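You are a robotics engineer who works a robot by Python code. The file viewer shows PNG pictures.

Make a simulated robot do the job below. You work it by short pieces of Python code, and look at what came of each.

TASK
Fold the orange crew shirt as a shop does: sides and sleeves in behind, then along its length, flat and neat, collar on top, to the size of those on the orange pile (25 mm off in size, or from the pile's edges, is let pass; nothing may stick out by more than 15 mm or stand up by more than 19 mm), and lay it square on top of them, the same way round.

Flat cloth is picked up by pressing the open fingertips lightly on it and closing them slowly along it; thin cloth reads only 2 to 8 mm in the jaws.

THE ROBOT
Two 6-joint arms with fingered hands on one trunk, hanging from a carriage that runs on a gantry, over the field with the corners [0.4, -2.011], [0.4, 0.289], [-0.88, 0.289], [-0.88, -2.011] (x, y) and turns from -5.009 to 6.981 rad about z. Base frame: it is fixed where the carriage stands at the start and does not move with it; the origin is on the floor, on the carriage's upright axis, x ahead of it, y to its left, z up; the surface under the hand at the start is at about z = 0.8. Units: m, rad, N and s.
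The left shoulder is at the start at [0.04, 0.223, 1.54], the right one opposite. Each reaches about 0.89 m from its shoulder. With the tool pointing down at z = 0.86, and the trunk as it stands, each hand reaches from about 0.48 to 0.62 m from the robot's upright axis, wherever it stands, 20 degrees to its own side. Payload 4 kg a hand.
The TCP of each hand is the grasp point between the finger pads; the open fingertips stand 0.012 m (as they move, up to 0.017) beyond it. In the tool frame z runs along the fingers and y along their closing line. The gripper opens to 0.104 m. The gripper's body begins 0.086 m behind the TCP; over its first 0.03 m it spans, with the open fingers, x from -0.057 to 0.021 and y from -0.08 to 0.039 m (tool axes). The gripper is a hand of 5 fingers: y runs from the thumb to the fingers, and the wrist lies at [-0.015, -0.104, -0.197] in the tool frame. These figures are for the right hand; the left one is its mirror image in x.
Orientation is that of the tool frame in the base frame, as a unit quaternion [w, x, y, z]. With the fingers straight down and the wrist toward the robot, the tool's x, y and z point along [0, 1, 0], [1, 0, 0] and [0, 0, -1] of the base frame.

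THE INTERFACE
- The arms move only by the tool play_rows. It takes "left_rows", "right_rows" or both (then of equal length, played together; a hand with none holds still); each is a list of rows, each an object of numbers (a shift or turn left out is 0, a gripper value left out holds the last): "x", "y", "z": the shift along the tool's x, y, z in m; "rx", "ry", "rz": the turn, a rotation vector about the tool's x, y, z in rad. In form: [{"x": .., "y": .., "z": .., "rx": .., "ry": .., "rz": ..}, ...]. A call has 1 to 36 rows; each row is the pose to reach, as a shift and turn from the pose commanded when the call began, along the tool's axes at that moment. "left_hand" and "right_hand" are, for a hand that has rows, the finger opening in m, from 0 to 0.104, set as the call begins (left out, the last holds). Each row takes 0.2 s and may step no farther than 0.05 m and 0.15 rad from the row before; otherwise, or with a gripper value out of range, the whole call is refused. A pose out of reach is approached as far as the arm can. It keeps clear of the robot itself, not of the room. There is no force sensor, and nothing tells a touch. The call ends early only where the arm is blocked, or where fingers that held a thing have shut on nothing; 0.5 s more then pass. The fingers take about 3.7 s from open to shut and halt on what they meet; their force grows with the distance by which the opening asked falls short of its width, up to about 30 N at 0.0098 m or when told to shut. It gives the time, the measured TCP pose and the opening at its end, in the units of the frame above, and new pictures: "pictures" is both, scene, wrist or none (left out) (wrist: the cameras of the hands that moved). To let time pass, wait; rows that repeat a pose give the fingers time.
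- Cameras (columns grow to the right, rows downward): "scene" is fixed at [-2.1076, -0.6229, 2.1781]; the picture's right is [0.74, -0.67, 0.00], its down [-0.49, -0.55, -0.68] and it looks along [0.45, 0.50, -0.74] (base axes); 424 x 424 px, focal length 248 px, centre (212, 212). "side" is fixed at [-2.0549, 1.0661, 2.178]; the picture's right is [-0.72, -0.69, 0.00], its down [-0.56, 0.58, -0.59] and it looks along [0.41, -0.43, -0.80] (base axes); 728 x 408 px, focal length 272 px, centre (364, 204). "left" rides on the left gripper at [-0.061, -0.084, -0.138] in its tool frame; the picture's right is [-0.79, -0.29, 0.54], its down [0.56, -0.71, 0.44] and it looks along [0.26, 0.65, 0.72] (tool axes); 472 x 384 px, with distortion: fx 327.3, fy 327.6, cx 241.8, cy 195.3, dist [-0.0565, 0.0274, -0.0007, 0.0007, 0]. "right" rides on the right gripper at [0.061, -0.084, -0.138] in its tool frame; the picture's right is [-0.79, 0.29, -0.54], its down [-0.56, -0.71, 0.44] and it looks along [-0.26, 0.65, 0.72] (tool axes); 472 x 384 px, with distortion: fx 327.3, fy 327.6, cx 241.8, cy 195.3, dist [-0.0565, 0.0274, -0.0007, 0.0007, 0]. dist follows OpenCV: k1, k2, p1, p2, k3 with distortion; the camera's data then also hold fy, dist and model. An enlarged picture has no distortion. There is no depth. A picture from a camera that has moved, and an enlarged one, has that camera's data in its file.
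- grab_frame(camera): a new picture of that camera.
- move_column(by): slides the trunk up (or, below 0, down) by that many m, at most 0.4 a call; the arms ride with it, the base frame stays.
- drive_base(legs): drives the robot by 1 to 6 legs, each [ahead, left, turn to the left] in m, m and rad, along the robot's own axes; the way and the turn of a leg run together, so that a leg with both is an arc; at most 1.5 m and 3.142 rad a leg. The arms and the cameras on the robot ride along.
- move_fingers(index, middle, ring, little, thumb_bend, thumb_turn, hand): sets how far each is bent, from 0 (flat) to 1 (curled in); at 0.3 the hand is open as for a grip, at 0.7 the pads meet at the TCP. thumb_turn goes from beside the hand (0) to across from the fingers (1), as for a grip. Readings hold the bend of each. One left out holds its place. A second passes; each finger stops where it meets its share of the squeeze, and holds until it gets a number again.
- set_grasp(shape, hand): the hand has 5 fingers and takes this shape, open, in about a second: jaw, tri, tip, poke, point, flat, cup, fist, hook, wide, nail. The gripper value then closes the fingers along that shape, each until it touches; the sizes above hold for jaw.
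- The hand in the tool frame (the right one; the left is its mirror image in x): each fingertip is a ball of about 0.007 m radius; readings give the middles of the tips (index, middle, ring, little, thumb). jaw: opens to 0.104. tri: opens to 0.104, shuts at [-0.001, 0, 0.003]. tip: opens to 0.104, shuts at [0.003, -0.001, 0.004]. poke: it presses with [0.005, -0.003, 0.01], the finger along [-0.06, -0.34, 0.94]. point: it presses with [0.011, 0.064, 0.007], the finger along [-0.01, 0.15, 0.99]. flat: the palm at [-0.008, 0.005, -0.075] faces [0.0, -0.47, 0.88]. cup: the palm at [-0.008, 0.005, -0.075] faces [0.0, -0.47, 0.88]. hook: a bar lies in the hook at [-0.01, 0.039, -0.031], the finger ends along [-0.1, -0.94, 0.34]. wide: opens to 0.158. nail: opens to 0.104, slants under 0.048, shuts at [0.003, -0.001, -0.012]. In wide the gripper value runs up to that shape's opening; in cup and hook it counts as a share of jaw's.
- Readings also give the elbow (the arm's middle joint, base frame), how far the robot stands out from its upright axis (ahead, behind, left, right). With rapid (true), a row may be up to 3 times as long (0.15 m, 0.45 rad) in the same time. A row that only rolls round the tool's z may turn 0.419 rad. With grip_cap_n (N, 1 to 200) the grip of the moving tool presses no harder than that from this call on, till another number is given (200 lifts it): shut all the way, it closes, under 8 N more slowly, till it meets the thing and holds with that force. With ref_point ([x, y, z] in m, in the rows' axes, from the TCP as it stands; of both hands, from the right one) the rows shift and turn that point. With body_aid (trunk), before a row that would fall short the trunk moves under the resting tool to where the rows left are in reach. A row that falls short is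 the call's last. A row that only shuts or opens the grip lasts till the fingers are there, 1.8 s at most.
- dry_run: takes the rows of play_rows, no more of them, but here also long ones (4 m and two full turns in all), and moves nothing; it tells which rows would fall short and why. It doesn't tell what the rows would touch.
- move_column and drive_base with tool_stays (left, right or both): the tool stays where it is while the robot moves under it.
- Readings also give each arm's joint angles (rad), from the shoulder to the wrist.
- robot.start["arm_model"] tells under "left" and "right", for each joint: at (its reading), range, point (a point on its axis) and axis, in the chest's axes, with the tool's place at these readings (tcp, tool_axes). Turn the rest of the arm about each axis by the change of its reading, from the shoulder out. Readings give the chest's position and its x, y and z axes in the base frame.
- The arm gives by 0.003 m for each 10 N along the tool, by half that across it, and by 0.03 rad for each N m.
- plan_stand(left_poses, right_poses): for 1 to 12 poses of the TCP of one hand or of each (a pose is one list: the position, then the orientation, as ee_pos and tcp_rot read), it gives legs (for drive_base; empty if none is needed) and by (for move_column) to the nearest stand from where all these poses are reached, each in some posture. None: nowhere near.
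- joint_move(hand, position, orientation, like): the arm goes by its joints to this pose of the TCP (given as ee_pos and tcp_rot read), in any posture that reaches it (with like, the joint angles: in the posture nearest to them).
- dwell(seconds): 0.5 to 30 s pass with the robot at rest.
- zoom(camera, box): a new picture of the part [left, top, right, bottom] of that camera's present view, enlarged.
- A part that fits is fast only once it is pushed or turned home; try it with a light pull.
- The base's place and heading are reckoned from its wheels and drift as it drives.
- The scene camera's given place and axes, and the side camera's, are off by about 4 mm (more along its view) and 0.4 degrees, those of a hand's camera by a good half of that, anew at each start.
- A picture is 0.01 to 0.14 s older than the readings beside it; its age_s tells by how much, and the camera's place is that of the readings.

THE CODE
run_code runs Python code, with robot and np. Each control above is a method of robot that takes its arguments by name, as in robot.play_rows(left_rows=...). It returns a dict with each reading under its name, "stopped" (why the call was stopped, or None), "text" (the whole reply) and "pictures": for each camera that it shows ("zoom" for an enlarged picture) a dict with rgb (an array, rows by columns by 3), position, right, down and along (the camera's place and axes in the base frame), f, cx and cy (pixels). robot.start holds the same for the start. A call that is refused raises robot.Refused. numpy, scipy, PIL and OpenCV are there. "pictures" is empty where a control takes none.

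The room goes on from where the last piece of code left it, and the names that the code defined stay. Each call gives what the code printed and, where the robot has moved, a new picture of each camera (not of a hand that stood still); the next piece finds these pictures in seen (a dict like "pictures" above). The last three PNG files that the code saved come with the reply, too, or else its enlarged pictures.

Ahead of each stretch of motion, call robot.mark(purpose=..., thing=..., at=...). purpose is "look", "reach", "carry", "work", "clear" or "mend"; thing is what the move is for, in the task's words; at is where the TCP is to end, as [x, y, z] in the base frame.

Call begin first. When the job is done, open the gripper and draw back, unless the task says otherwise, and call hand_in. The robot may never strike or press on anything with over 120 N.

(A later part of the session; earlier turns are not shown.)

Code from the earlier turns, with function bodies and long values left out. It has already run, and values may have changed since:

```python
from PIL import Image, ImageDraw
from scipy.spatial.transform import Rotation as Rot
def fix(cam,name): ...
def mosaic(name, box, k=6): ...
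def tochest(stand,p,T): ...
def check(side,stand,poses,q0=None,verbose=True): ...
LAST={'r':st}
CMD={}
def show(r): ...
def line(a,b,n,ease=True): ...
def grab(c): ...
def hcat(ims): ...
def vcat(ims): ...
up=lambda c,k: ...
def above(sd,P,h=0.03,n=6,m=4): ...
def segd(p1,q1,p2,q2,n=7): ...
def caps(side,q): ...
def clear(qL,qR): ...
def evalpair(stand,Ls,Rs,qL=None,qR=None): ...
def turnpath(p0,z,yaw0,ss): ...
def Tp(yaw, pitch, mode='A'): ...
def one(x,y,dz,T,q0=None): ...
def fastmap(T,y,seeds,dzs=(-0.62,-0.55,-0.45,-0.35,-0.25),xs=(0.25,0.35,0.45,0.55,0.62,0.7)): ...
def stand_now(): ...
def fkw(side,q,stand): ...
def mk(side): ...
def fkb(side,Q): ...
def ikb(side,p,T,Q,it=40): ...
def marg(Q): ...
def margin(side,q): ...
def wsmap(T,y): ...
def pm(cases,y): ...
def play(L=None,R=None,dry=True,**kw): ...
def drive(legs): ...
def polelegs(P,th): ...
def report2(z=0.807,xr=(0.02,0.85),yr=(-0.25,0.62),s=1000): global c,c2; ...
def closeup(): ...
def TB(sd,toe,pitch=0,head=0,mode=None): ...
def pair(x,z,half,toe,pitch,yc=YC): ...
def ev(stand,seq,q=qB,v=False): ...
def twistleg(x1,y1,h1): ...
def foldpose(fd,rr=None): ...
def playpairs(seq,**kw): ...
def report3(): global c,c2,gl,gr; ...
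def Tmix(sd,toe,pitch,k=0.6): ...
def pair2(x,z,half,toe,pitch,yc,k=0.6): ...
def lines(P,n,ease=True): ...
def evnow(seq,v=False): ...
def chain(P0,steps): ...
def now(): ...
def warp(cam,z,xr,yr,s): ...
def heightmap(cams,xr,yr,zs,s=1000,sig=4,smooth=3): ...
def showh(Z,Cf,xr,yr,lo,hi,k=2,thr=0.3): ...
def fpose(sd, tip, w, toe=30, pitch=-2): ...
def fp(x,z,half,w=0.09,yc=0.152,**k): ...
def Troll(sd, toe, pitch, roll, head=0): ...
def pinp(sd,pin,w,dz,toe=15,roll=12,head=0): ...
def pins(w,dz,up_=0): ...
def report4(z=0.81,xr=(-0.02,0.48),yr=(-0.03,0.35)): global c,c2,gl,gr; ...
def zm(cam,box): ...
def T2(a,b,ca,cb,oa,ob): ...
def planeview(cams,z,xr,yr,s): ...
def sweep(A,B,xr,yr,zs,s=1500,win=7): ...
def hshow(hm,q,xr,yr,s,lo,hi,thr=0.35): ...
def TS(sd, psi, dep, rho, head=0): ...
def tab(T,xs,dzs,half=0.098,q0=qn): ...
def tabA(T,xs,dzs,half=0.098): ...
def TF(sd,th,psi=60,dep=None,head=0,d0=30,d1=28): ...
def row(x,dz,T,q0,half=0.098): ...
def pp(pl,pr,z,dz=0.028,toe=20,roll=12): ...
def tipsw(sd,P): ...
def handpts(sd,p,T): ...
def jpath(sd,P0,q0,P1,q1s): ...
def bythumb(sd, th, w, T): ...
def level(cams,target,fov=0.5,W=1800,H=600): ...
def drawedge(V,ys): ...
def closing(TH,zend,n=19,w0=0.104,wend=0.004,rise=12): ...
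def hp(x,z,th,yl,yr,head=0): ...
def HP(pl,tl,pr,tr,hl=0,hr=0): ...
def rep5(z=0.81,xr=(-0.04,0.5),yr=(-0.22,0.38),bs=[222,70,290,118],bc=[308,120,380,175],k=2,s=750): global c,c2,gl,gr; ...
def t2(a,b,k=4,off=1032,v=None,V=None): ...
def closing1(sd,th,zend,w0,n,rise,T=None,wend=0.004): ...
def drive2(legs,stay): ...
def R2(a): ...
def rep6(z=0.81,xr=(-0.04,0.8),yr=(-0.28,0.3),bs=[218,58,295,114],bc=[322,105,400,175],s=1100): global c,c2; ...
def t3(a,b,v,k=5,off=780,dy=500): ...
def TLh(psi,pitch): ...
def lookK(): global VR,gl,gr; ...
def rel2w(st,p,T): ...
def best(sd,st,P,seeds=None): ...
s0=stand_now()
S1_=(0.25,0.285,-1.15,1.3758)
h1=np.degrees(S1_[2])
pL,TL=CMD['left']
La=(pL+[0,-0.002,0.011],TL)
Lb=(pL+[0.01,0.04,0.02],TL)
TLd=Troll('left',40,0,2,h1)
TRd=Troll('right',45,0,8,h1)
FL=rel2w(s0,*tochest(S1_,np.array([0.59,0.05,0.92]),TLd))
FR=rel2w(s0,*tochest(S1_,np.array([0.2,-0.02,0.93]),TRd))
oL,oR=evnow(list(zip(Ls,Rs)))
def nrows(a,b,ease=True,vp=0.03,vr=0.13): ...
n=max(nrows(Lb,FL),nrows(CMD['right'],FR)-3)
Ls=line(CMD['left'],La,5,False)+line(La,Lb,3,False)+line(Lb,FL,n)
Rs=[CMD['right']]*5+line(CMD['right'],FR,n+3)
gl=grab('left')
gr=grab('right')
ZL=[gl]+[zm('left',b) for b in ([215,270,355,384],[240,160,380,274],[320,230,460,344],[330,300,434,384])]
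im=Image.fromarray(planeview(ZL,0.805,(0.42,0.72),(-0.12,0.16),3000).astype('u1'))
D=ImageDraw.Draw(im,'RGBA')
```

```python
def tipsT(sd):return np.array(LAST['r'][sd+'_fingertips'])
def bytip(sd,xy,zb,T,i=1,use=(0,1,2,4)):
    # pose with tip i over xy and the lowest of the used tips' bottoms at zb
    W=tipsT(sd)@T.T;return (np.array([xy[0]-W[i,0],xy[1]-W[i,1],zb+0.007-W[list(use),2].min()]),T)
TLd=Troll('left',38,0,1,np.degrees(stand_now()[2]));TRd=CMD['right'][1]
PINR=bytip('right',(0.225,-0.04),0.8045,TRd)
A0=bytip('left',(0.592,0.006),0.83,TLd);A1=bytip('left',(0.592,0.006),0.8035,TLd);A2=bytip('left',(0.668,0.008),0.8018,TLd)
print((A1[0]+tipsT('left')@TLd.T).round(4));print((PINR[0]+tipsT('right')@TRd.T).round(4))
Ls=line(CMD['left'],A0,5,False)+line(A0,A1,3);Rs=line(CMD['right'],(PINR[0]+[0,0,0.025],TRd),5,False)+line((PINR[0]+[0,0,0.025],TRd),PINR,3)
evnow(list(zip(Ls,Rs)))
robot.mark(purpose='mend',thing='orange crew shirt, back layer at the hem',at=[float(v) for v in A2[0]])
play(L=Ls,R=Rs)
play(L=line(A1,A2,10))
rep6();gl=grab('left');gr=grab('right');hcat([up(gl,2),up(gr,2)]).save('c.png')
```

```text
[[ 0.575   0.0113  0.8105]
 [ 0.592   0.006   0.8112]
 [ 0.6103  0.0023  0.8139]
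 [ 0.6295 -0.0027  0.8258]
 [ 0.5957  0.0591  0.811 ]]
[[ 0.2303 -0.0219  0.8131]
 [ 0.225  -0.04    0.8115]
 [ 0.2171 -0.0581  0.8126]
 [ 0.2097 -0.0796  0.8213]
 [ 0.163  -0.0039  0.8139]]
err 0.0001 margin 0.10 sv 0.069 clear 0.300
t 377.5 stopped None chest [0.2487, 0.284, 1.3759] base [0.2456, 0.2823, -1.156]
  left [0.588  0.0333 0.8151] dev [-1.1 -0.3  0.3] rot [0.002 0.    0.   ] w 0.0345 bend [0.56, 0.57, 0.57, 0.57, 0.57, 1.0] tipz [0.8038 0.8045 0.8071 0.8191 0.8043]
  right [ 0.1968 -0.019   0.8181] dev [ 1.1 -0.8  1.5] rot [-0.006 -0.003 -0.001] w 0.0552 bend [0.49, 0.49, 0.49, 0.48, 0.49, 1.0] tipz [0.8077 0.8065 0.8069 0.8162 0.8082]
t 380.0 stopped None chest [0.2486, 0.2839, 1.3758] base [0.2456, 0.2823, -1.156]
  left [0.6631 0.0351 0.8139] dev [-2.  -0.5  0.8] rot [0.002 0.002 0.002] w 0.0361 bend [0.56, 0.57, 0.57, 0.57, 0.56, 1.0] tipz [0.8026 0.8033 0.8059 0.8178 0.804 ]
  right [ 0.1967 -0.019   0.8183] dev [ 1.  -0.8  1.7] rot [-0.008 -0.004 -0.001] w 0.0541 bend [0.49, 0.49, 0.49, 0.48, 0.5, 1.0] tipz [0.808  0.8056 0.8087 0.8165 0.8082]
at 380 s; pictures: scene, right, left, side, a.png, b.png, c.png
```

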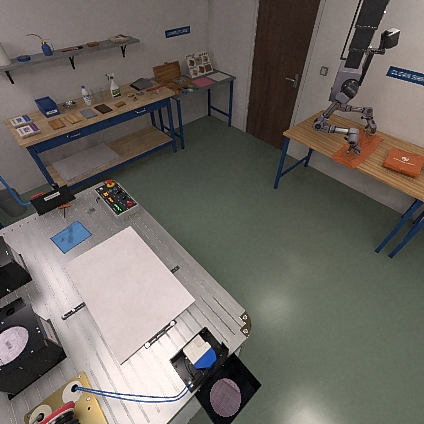

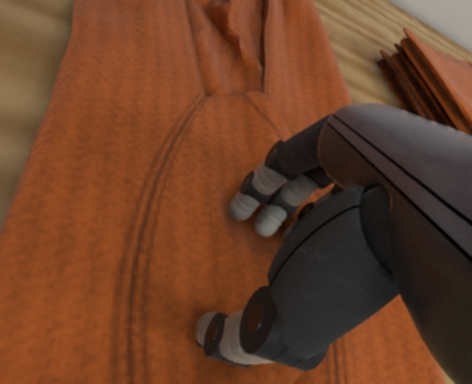

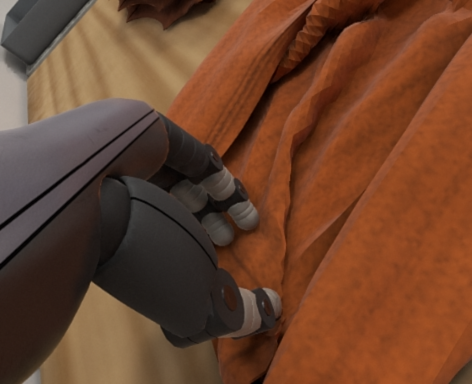

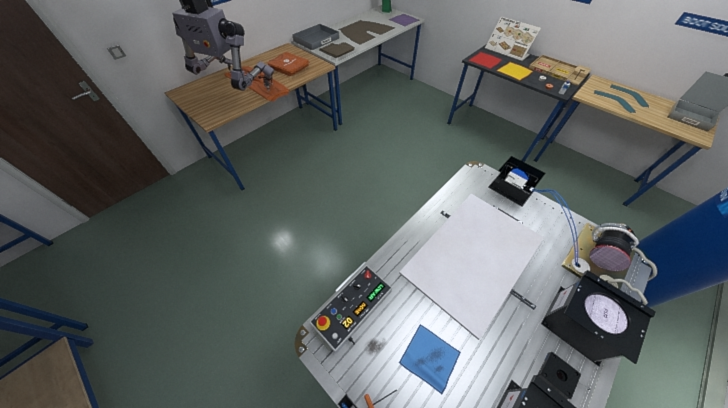

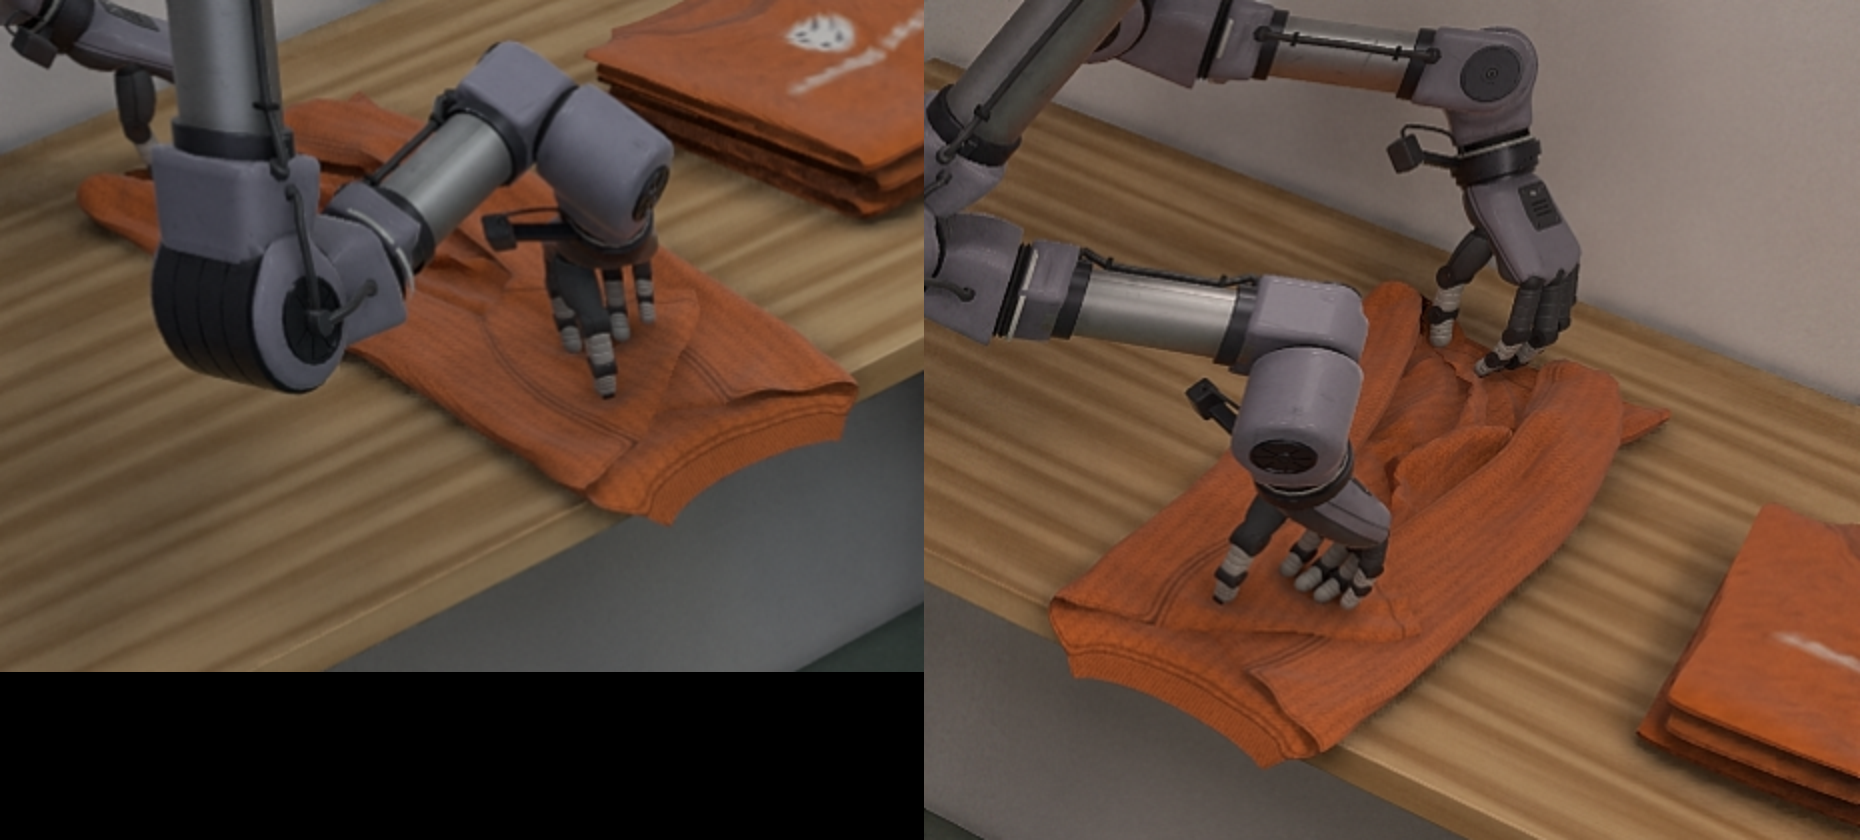

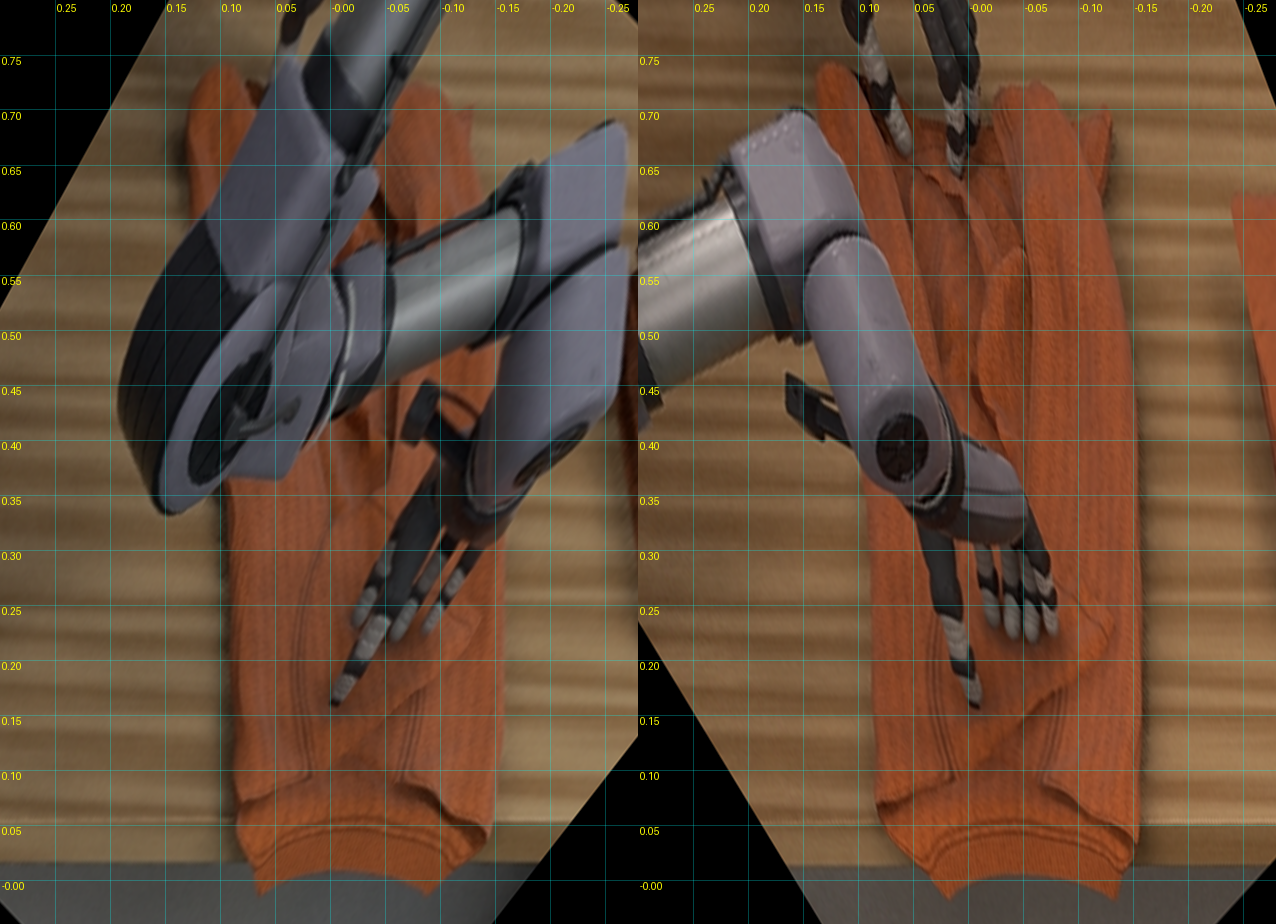

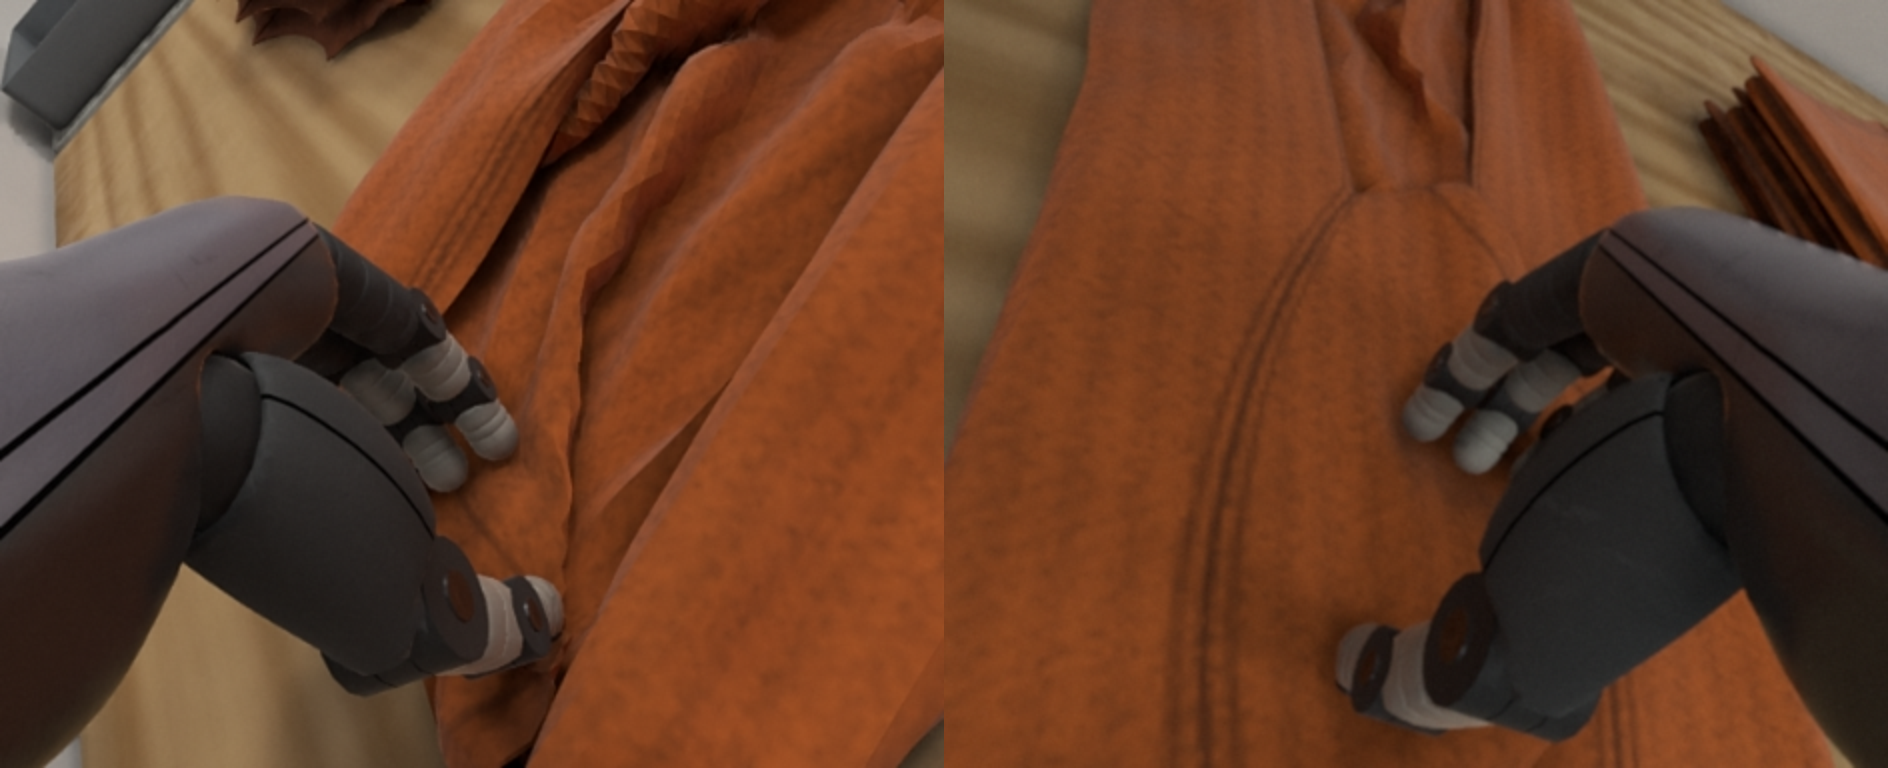

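```python
import inspect, time
print(CMD)
show(LAST['r'])
```

```text
{'left': (array([0.6651, 0.0356, 0.8131]), array([[ 0.969 , -0.2466, -0.0169],
       [-0.2466, -0.9691,  0.0043],
       [-0.0175,  0.    , -0.9998]])), 'right': (array([ 0.1957, -0.0182,  0.8166]), array([[ 0.3594,  0.9318,  0.0505],
       [ 0.9228, -0.3629,  0.1297],
       [ 0.1392, -0.    , -0.9903]]))}
t 380.0 stopped None chest [0.2486, 0.2839, 1.3758] base [0.2456, 0.2823, -1.156]
  left [0.6631 0.0351 0.8139] dev [-2.  -0.5  0.8] rot [0.002 0.002 0.002] w 0.0361 bend [0.56, 0.57, 0.57, 0.57, 0.56, 1.0] tipz [0.8026 0.8033 0.8059 0.8178 0.804 ]
  right [ 0.1967 -0.019   0.8183] dev [ 1.  -0.8  1.7] rot [-0.008 -0.004 -0.001] w 0.0541 bend [0.49, 0.49, 0.49, 0.48, 0.5, 1.0] tipz [0.808  0.8056 0.8087 0.8165 0.8082]
at 380 s; pictures: none, as the robot has not moved
```

```python
rep6()
```

```text
at 380 s; pictures: a.png, b.png
```

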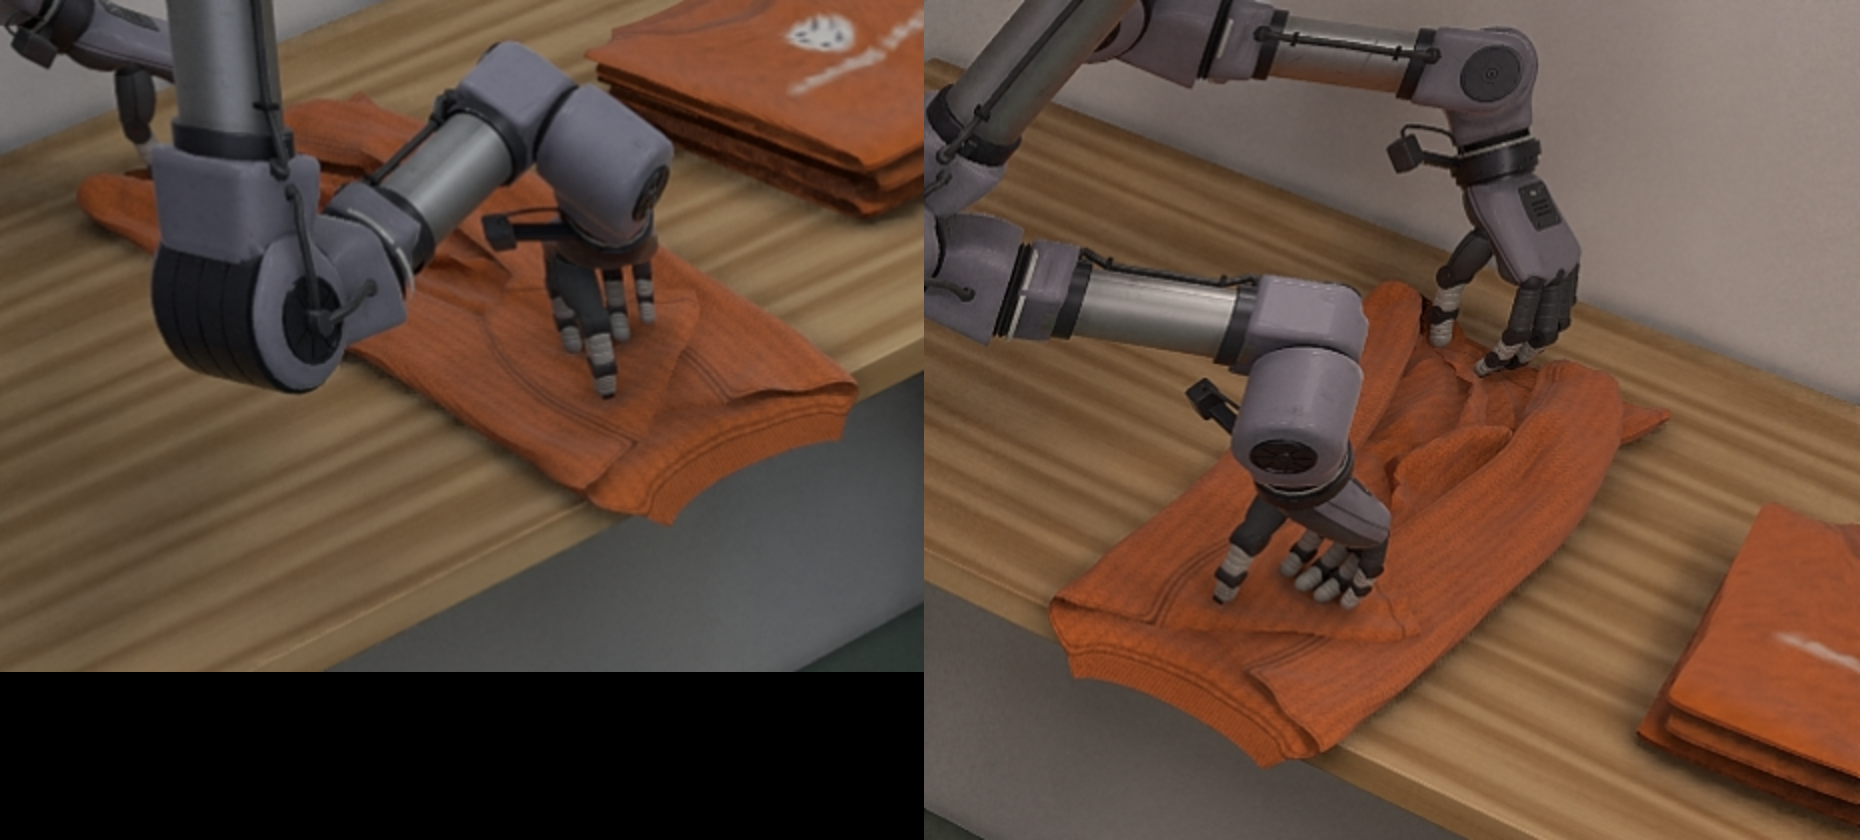

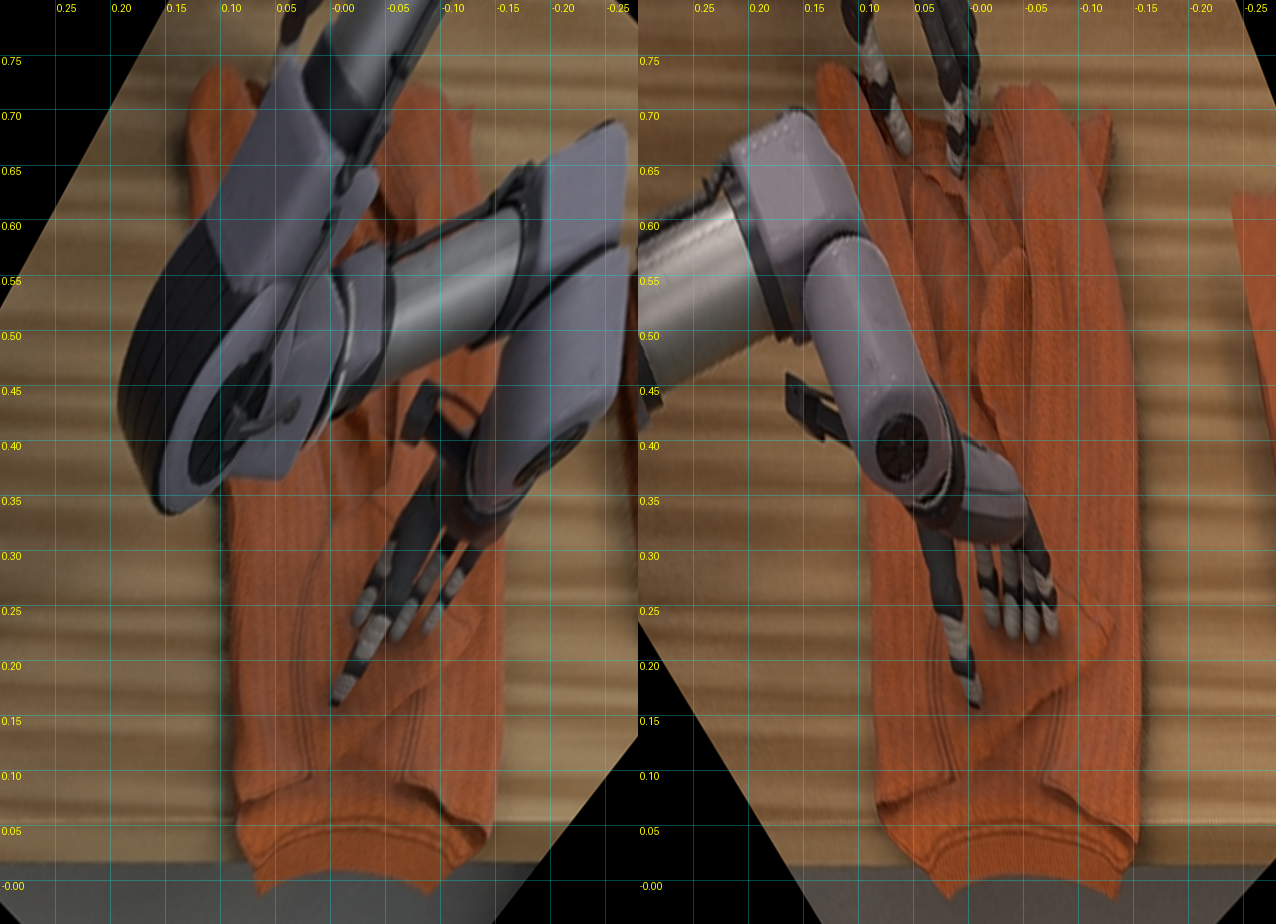

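```python
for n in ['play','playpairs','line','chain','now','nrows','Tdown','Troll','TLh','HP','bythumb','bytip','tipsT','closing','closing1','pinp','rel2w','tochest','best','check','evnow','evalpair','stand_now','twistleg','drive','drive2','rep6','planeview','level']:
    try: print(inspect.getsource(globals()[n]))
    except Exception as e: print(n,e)
gl=grab('left');gr=grab('right')
from PIL import Image
Image.fromarray(hcat([up(gl['rgb'],2),up(gr['rgb'],2)]) if not isinstance(hcat([up(gl['rgb'],2),up(gr['rgb'],2)]),Image.Image) else np.array(hcat([up(gl['rgb'],2),up(gr['rgb'],2)]))).save('a.png')
```

```text
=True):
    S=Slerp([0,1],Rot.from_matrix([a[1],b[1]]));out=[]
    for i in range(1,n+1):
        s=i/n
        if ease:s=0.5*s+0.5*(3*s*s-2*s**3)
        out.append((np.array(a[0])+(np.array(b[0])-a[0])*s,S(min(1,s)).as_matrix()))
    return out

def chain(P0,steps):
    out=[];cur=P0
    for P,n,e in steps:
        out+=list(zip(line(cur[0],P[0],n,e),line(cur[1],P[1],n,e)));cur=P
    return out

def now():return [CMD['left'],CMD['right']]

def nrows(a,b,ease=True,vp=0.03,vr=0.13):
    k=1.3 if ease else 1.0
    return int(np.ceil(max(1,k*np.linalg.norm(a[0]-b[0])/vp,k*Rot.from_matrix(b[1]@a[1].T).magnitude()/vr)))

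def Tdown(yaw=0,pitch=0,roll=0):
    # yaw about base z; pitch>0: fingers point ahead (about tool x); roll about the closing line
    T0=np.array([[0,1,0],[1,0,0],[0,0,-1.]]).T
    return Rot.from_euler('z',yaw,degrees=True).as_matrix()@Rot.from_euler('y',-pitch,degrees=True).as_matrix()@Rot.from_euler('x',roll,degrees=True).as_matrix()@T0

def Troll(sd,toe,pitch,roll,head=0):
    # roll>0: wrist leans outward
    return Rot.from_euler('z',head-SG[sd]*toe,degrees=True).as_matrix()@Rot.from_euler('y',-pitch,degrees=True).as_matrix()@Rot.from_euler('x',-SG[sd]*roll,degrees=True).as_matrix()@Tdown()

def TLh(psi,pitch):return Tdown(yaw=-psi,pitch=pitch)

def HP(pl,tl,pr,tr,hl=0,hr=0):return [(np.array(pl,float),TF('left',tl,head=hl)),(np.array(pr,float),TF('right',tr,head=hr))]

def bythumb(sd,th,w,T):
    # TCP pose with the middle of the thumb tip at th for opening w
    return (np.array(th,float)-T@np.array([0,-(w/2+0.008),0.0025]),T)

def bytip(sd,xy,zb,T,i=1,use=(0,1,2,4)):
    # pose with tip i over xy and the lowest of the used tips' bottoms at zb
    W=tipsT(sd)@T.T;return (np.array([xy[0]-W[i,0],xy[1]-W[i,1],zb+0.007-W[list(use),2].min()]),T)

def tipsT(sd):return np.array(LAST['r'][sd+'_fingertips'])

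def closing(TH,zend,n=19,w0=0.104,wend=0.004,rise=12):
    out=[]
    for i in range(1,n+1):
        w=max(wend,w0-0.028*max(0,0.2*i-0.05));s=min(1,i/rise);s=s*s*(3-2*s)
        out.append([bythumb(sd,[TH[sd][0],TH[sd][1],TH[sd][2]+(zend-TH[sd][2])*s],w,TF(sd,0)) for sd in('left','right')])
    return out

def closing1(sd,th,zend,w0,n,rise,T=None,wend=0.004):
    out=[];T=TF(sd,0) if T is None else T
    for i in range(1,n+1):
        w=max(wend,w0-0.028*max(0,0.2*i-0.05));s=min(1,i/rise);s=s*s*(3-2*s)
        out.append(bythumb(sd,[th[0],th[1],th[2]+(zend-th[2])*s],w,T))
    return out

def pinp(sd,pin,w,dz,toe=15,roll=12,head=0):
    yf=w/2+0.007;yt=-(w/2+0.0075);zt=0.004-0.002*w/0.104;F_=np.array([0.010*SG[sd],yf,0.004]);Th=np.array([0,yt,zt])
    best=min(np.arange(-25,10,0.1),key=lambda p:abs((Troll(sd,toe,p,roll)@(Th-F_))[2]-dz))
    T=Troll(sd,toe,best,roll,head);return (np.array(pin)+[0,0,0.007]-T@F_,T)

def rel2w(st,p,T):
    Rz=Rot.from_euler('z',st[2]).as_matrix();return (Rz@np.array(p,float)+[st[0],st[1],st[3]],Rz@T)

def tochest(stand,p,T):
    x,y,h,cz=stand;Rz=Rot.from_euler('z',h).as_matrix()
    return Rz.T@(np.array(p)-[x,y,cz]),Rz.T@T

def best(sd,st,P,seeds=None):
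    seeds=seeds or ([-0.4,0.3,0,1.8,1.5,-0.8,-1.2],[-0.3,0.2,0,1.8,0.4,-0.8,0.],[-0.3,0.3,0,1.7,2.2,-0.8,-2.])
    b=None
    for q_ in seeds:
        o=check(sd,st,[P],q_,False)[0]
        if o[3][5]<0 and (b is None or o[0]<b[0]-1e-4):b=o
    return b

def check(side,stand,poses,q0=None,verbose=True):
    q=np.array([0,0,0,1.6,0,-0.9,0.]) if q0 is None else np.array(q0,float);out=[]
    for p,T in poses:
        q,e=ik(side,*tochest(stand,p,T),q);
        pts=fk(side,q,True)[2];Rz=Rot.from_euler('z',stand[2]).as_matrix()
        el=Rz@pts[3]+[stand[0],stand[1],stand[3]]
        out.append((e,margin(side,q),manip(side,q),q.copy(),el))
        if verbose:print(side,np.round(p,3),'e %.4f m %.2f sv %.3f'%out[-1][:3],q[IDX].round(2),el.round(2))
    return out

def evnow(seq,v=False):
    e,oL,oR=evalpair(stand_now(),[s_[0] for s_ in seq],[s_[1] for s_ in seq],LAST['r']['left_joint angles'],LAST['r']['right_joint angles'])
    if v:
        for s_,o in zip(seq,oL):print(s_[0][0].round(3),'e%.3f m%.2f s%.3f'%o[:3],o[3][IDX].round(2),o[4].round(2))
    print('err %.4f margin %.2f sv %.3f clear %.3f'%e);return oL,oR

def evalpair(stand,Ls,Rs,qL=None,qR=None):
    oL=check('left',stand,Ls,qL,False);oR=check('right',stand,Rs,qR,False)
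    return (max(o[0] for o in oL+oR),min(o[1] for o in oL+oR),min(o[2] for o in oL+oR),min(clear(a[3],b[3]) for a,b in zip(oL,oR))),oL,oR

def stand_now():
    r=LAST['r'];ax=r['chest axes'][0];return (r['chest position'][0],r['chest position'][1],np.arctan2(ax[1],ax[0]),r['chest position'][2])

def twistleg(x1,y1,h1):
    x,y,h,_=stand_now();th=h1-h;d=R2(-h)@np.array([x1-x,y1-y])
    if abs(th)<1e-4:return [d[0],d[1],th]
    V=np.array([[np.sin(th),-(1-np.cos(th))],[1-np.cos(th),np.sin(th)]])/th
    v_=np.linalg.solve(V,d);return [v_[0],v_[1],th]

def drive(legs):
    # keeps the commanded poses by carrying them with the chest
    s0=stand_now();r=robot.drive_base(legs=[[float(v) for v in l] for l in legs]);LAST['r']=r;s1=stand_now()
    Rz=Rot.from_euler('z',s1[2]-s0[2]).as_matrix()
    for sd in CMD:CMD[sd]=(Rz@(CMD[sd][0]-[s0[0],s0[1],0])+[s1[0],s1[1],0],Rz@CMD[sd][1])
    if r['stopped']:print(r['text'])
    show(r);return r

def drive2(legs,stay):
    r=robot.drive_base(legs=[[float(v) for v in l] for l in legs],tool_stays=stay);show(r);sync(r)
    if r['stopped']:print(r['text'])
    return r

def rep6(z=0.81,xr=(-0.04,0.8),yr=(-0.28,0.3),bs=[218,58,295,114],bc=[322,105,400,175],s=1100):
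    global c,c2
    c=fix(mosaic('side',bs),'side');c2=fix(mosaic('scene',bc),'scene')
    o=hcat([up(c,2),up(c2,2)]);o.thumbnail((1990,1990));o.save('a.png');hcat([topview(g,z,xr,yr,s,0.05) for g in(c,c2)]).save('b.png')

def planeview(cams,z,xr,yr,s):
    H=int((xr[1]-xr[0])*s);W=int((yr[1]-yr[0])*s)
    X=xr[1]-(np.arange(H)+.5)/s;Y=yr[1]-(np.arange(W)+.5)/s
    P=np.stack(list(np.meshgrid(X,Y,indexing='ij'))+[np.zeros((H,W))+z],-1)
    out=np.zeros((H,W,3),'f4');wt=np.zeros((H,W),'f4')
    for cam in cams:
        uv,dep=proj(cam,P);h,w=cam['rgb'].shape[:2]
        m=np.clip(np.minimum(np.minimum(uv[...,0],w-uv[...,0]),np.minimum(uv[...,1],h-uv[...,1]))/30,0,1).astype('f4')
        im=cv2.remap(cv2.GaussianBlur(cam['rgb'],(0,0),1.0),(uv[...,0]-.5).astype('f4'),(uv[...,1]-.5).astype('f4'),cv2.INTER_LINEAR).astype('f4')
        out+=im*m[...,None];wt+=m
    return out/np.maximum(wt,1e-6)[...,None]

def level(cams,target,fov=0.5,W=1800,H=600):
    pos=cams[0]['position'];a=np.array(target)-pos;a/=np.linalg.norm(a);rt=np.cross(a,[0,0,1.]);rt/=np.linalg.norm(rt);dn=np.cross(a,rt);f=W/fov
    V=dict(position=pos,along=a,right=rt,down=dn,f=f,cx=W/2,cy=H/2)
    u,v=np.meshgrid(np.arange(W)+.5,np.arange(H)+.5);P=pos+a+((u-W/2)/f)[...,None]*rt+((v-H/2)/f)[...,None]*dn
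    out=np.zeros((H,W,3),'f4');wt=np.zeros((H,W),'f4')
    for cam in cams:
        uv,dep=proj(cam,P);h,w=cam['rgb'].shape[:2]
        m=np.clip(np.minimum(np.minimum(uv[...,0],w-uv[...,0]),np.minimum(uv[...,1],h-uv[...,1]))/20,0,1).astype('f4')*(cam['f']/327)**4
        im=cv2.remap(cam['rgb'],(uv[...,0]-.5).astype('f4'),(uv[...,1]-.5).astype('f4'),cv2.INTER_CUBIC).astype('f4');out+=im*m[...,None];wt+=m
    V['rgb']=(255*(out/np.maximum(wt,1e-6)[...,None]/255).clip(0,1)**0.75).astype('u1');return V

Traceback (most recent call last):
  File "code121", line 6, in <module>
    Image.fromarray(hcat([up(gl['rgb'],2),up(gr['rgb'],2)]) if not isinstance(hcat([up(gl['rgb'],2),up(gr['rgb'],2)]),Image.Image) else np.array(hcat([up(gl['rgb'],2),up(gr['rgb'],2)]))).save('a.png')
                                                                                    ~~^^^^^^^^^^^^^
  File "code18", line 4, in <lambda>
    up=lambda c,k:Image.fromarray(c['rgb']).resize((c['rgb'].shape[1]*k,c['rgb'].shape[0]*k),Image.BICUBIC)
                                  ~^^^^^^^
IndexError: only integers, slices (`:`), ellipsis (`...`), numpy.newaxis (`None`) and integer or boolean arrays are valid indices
at 380 s; pictures: none, as the robot has not moved
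```

```python
hcat([up(gl,2),up(gr,2)]).save('a.png')
g=fix(mosaic('scene',[345,112,395,150]),'scene');up(g,3).save('b.png')
print(LAST['r']['left_joint angles'],LAST['r']['right_joint angles'])
```

```text
[-0.187, 0.269, 0.0, 1.833, 0.661, -1.119, -0.663] [-0.506, -0.014, 0.0, 2.124, 0.552, -1.253, -0.827]
at 380 s; pictures: a.png, b.png
```

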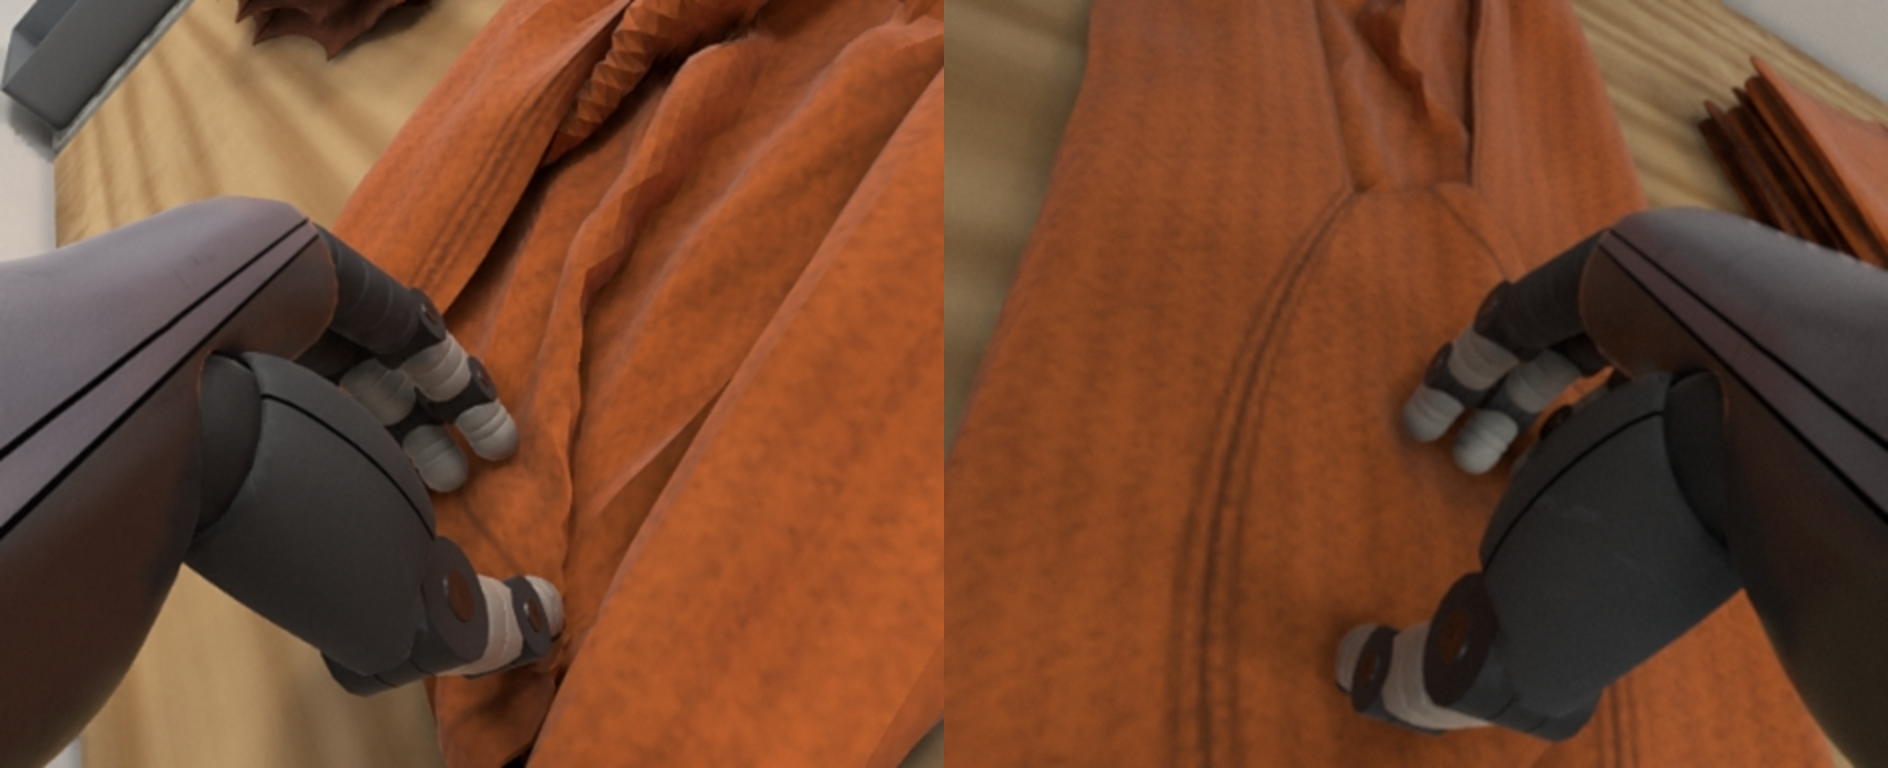

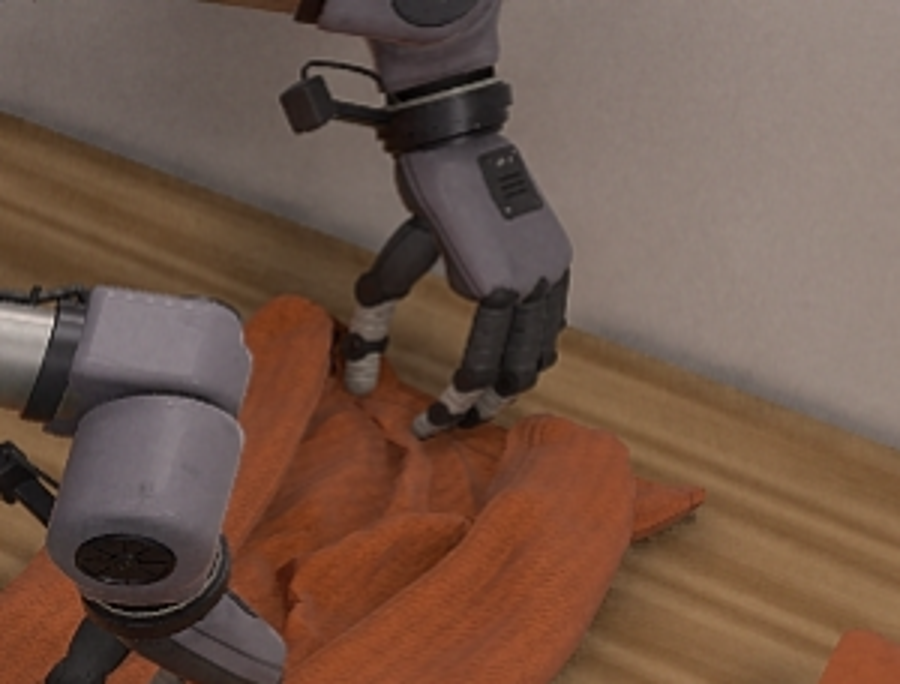

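```python
robot.mark(purpose='mend',thing='orange crew shirt, hem end',at=[0.71,0.125,0.93])
P0=CMD['left'];P1=(P0[0]+[0,0,0.05],P0[1]);P2=(np.array([0.71,0.125,0.93]),P0[1])
L=line(P0,P1,3,False)+line(P1,P2,5)
o=check('left',stand_now(),L,LAST['r']['left_joint angles'],False);print(max(x[0] for x in o),min(x[1] for x in o),min(x[2] for x in o))
r=play(L=L,lh=0.05)
gl=grab('left');z1=zm('left',[150,60,472,384])
g=fix(mosaic('scene',[345,112,395,150]),'scene');g2=fix(mosaic('side',[220,56,262,90]),'side')
up(gl,3).save('a.png');hcat([up(g,3),up(g2,3)]).save('b.png')
print(z1['rgb'].shape)
```

```text
4.008736086586709e-05 0.29546800844222076 0.03994618126296934
t 382.4 stopped None chest [0.2485, 0.2838, 1.3757] base [0.2456, 0.2823, -1.156]
  left [0.7077 0.1245 0.93  ] dev [-2.3 -0.5  0. ] rot [0.002 0.    0.004] w 0.0501 bend [0.51, 0.51, 0.51, 0.51, 0.5, 1.0] tipz [0.9187 0.9187 0.9224 0.9337 0.9207]
  right [ 0.1965 -0.0194  0.8182] dev [ 0.8 -1.2  1.6] rot [-0.008 -0.004 -0.001] w 0.055 bend [0.49, 0.49, 0.49, 0.48, 0.5, 1.0] tipz [0.8079 0.8055 0.8062 0.8164 0.8079]
(383, 472, 3)
at 382 s; pictures: scene, left, side, a.png, b.png
```

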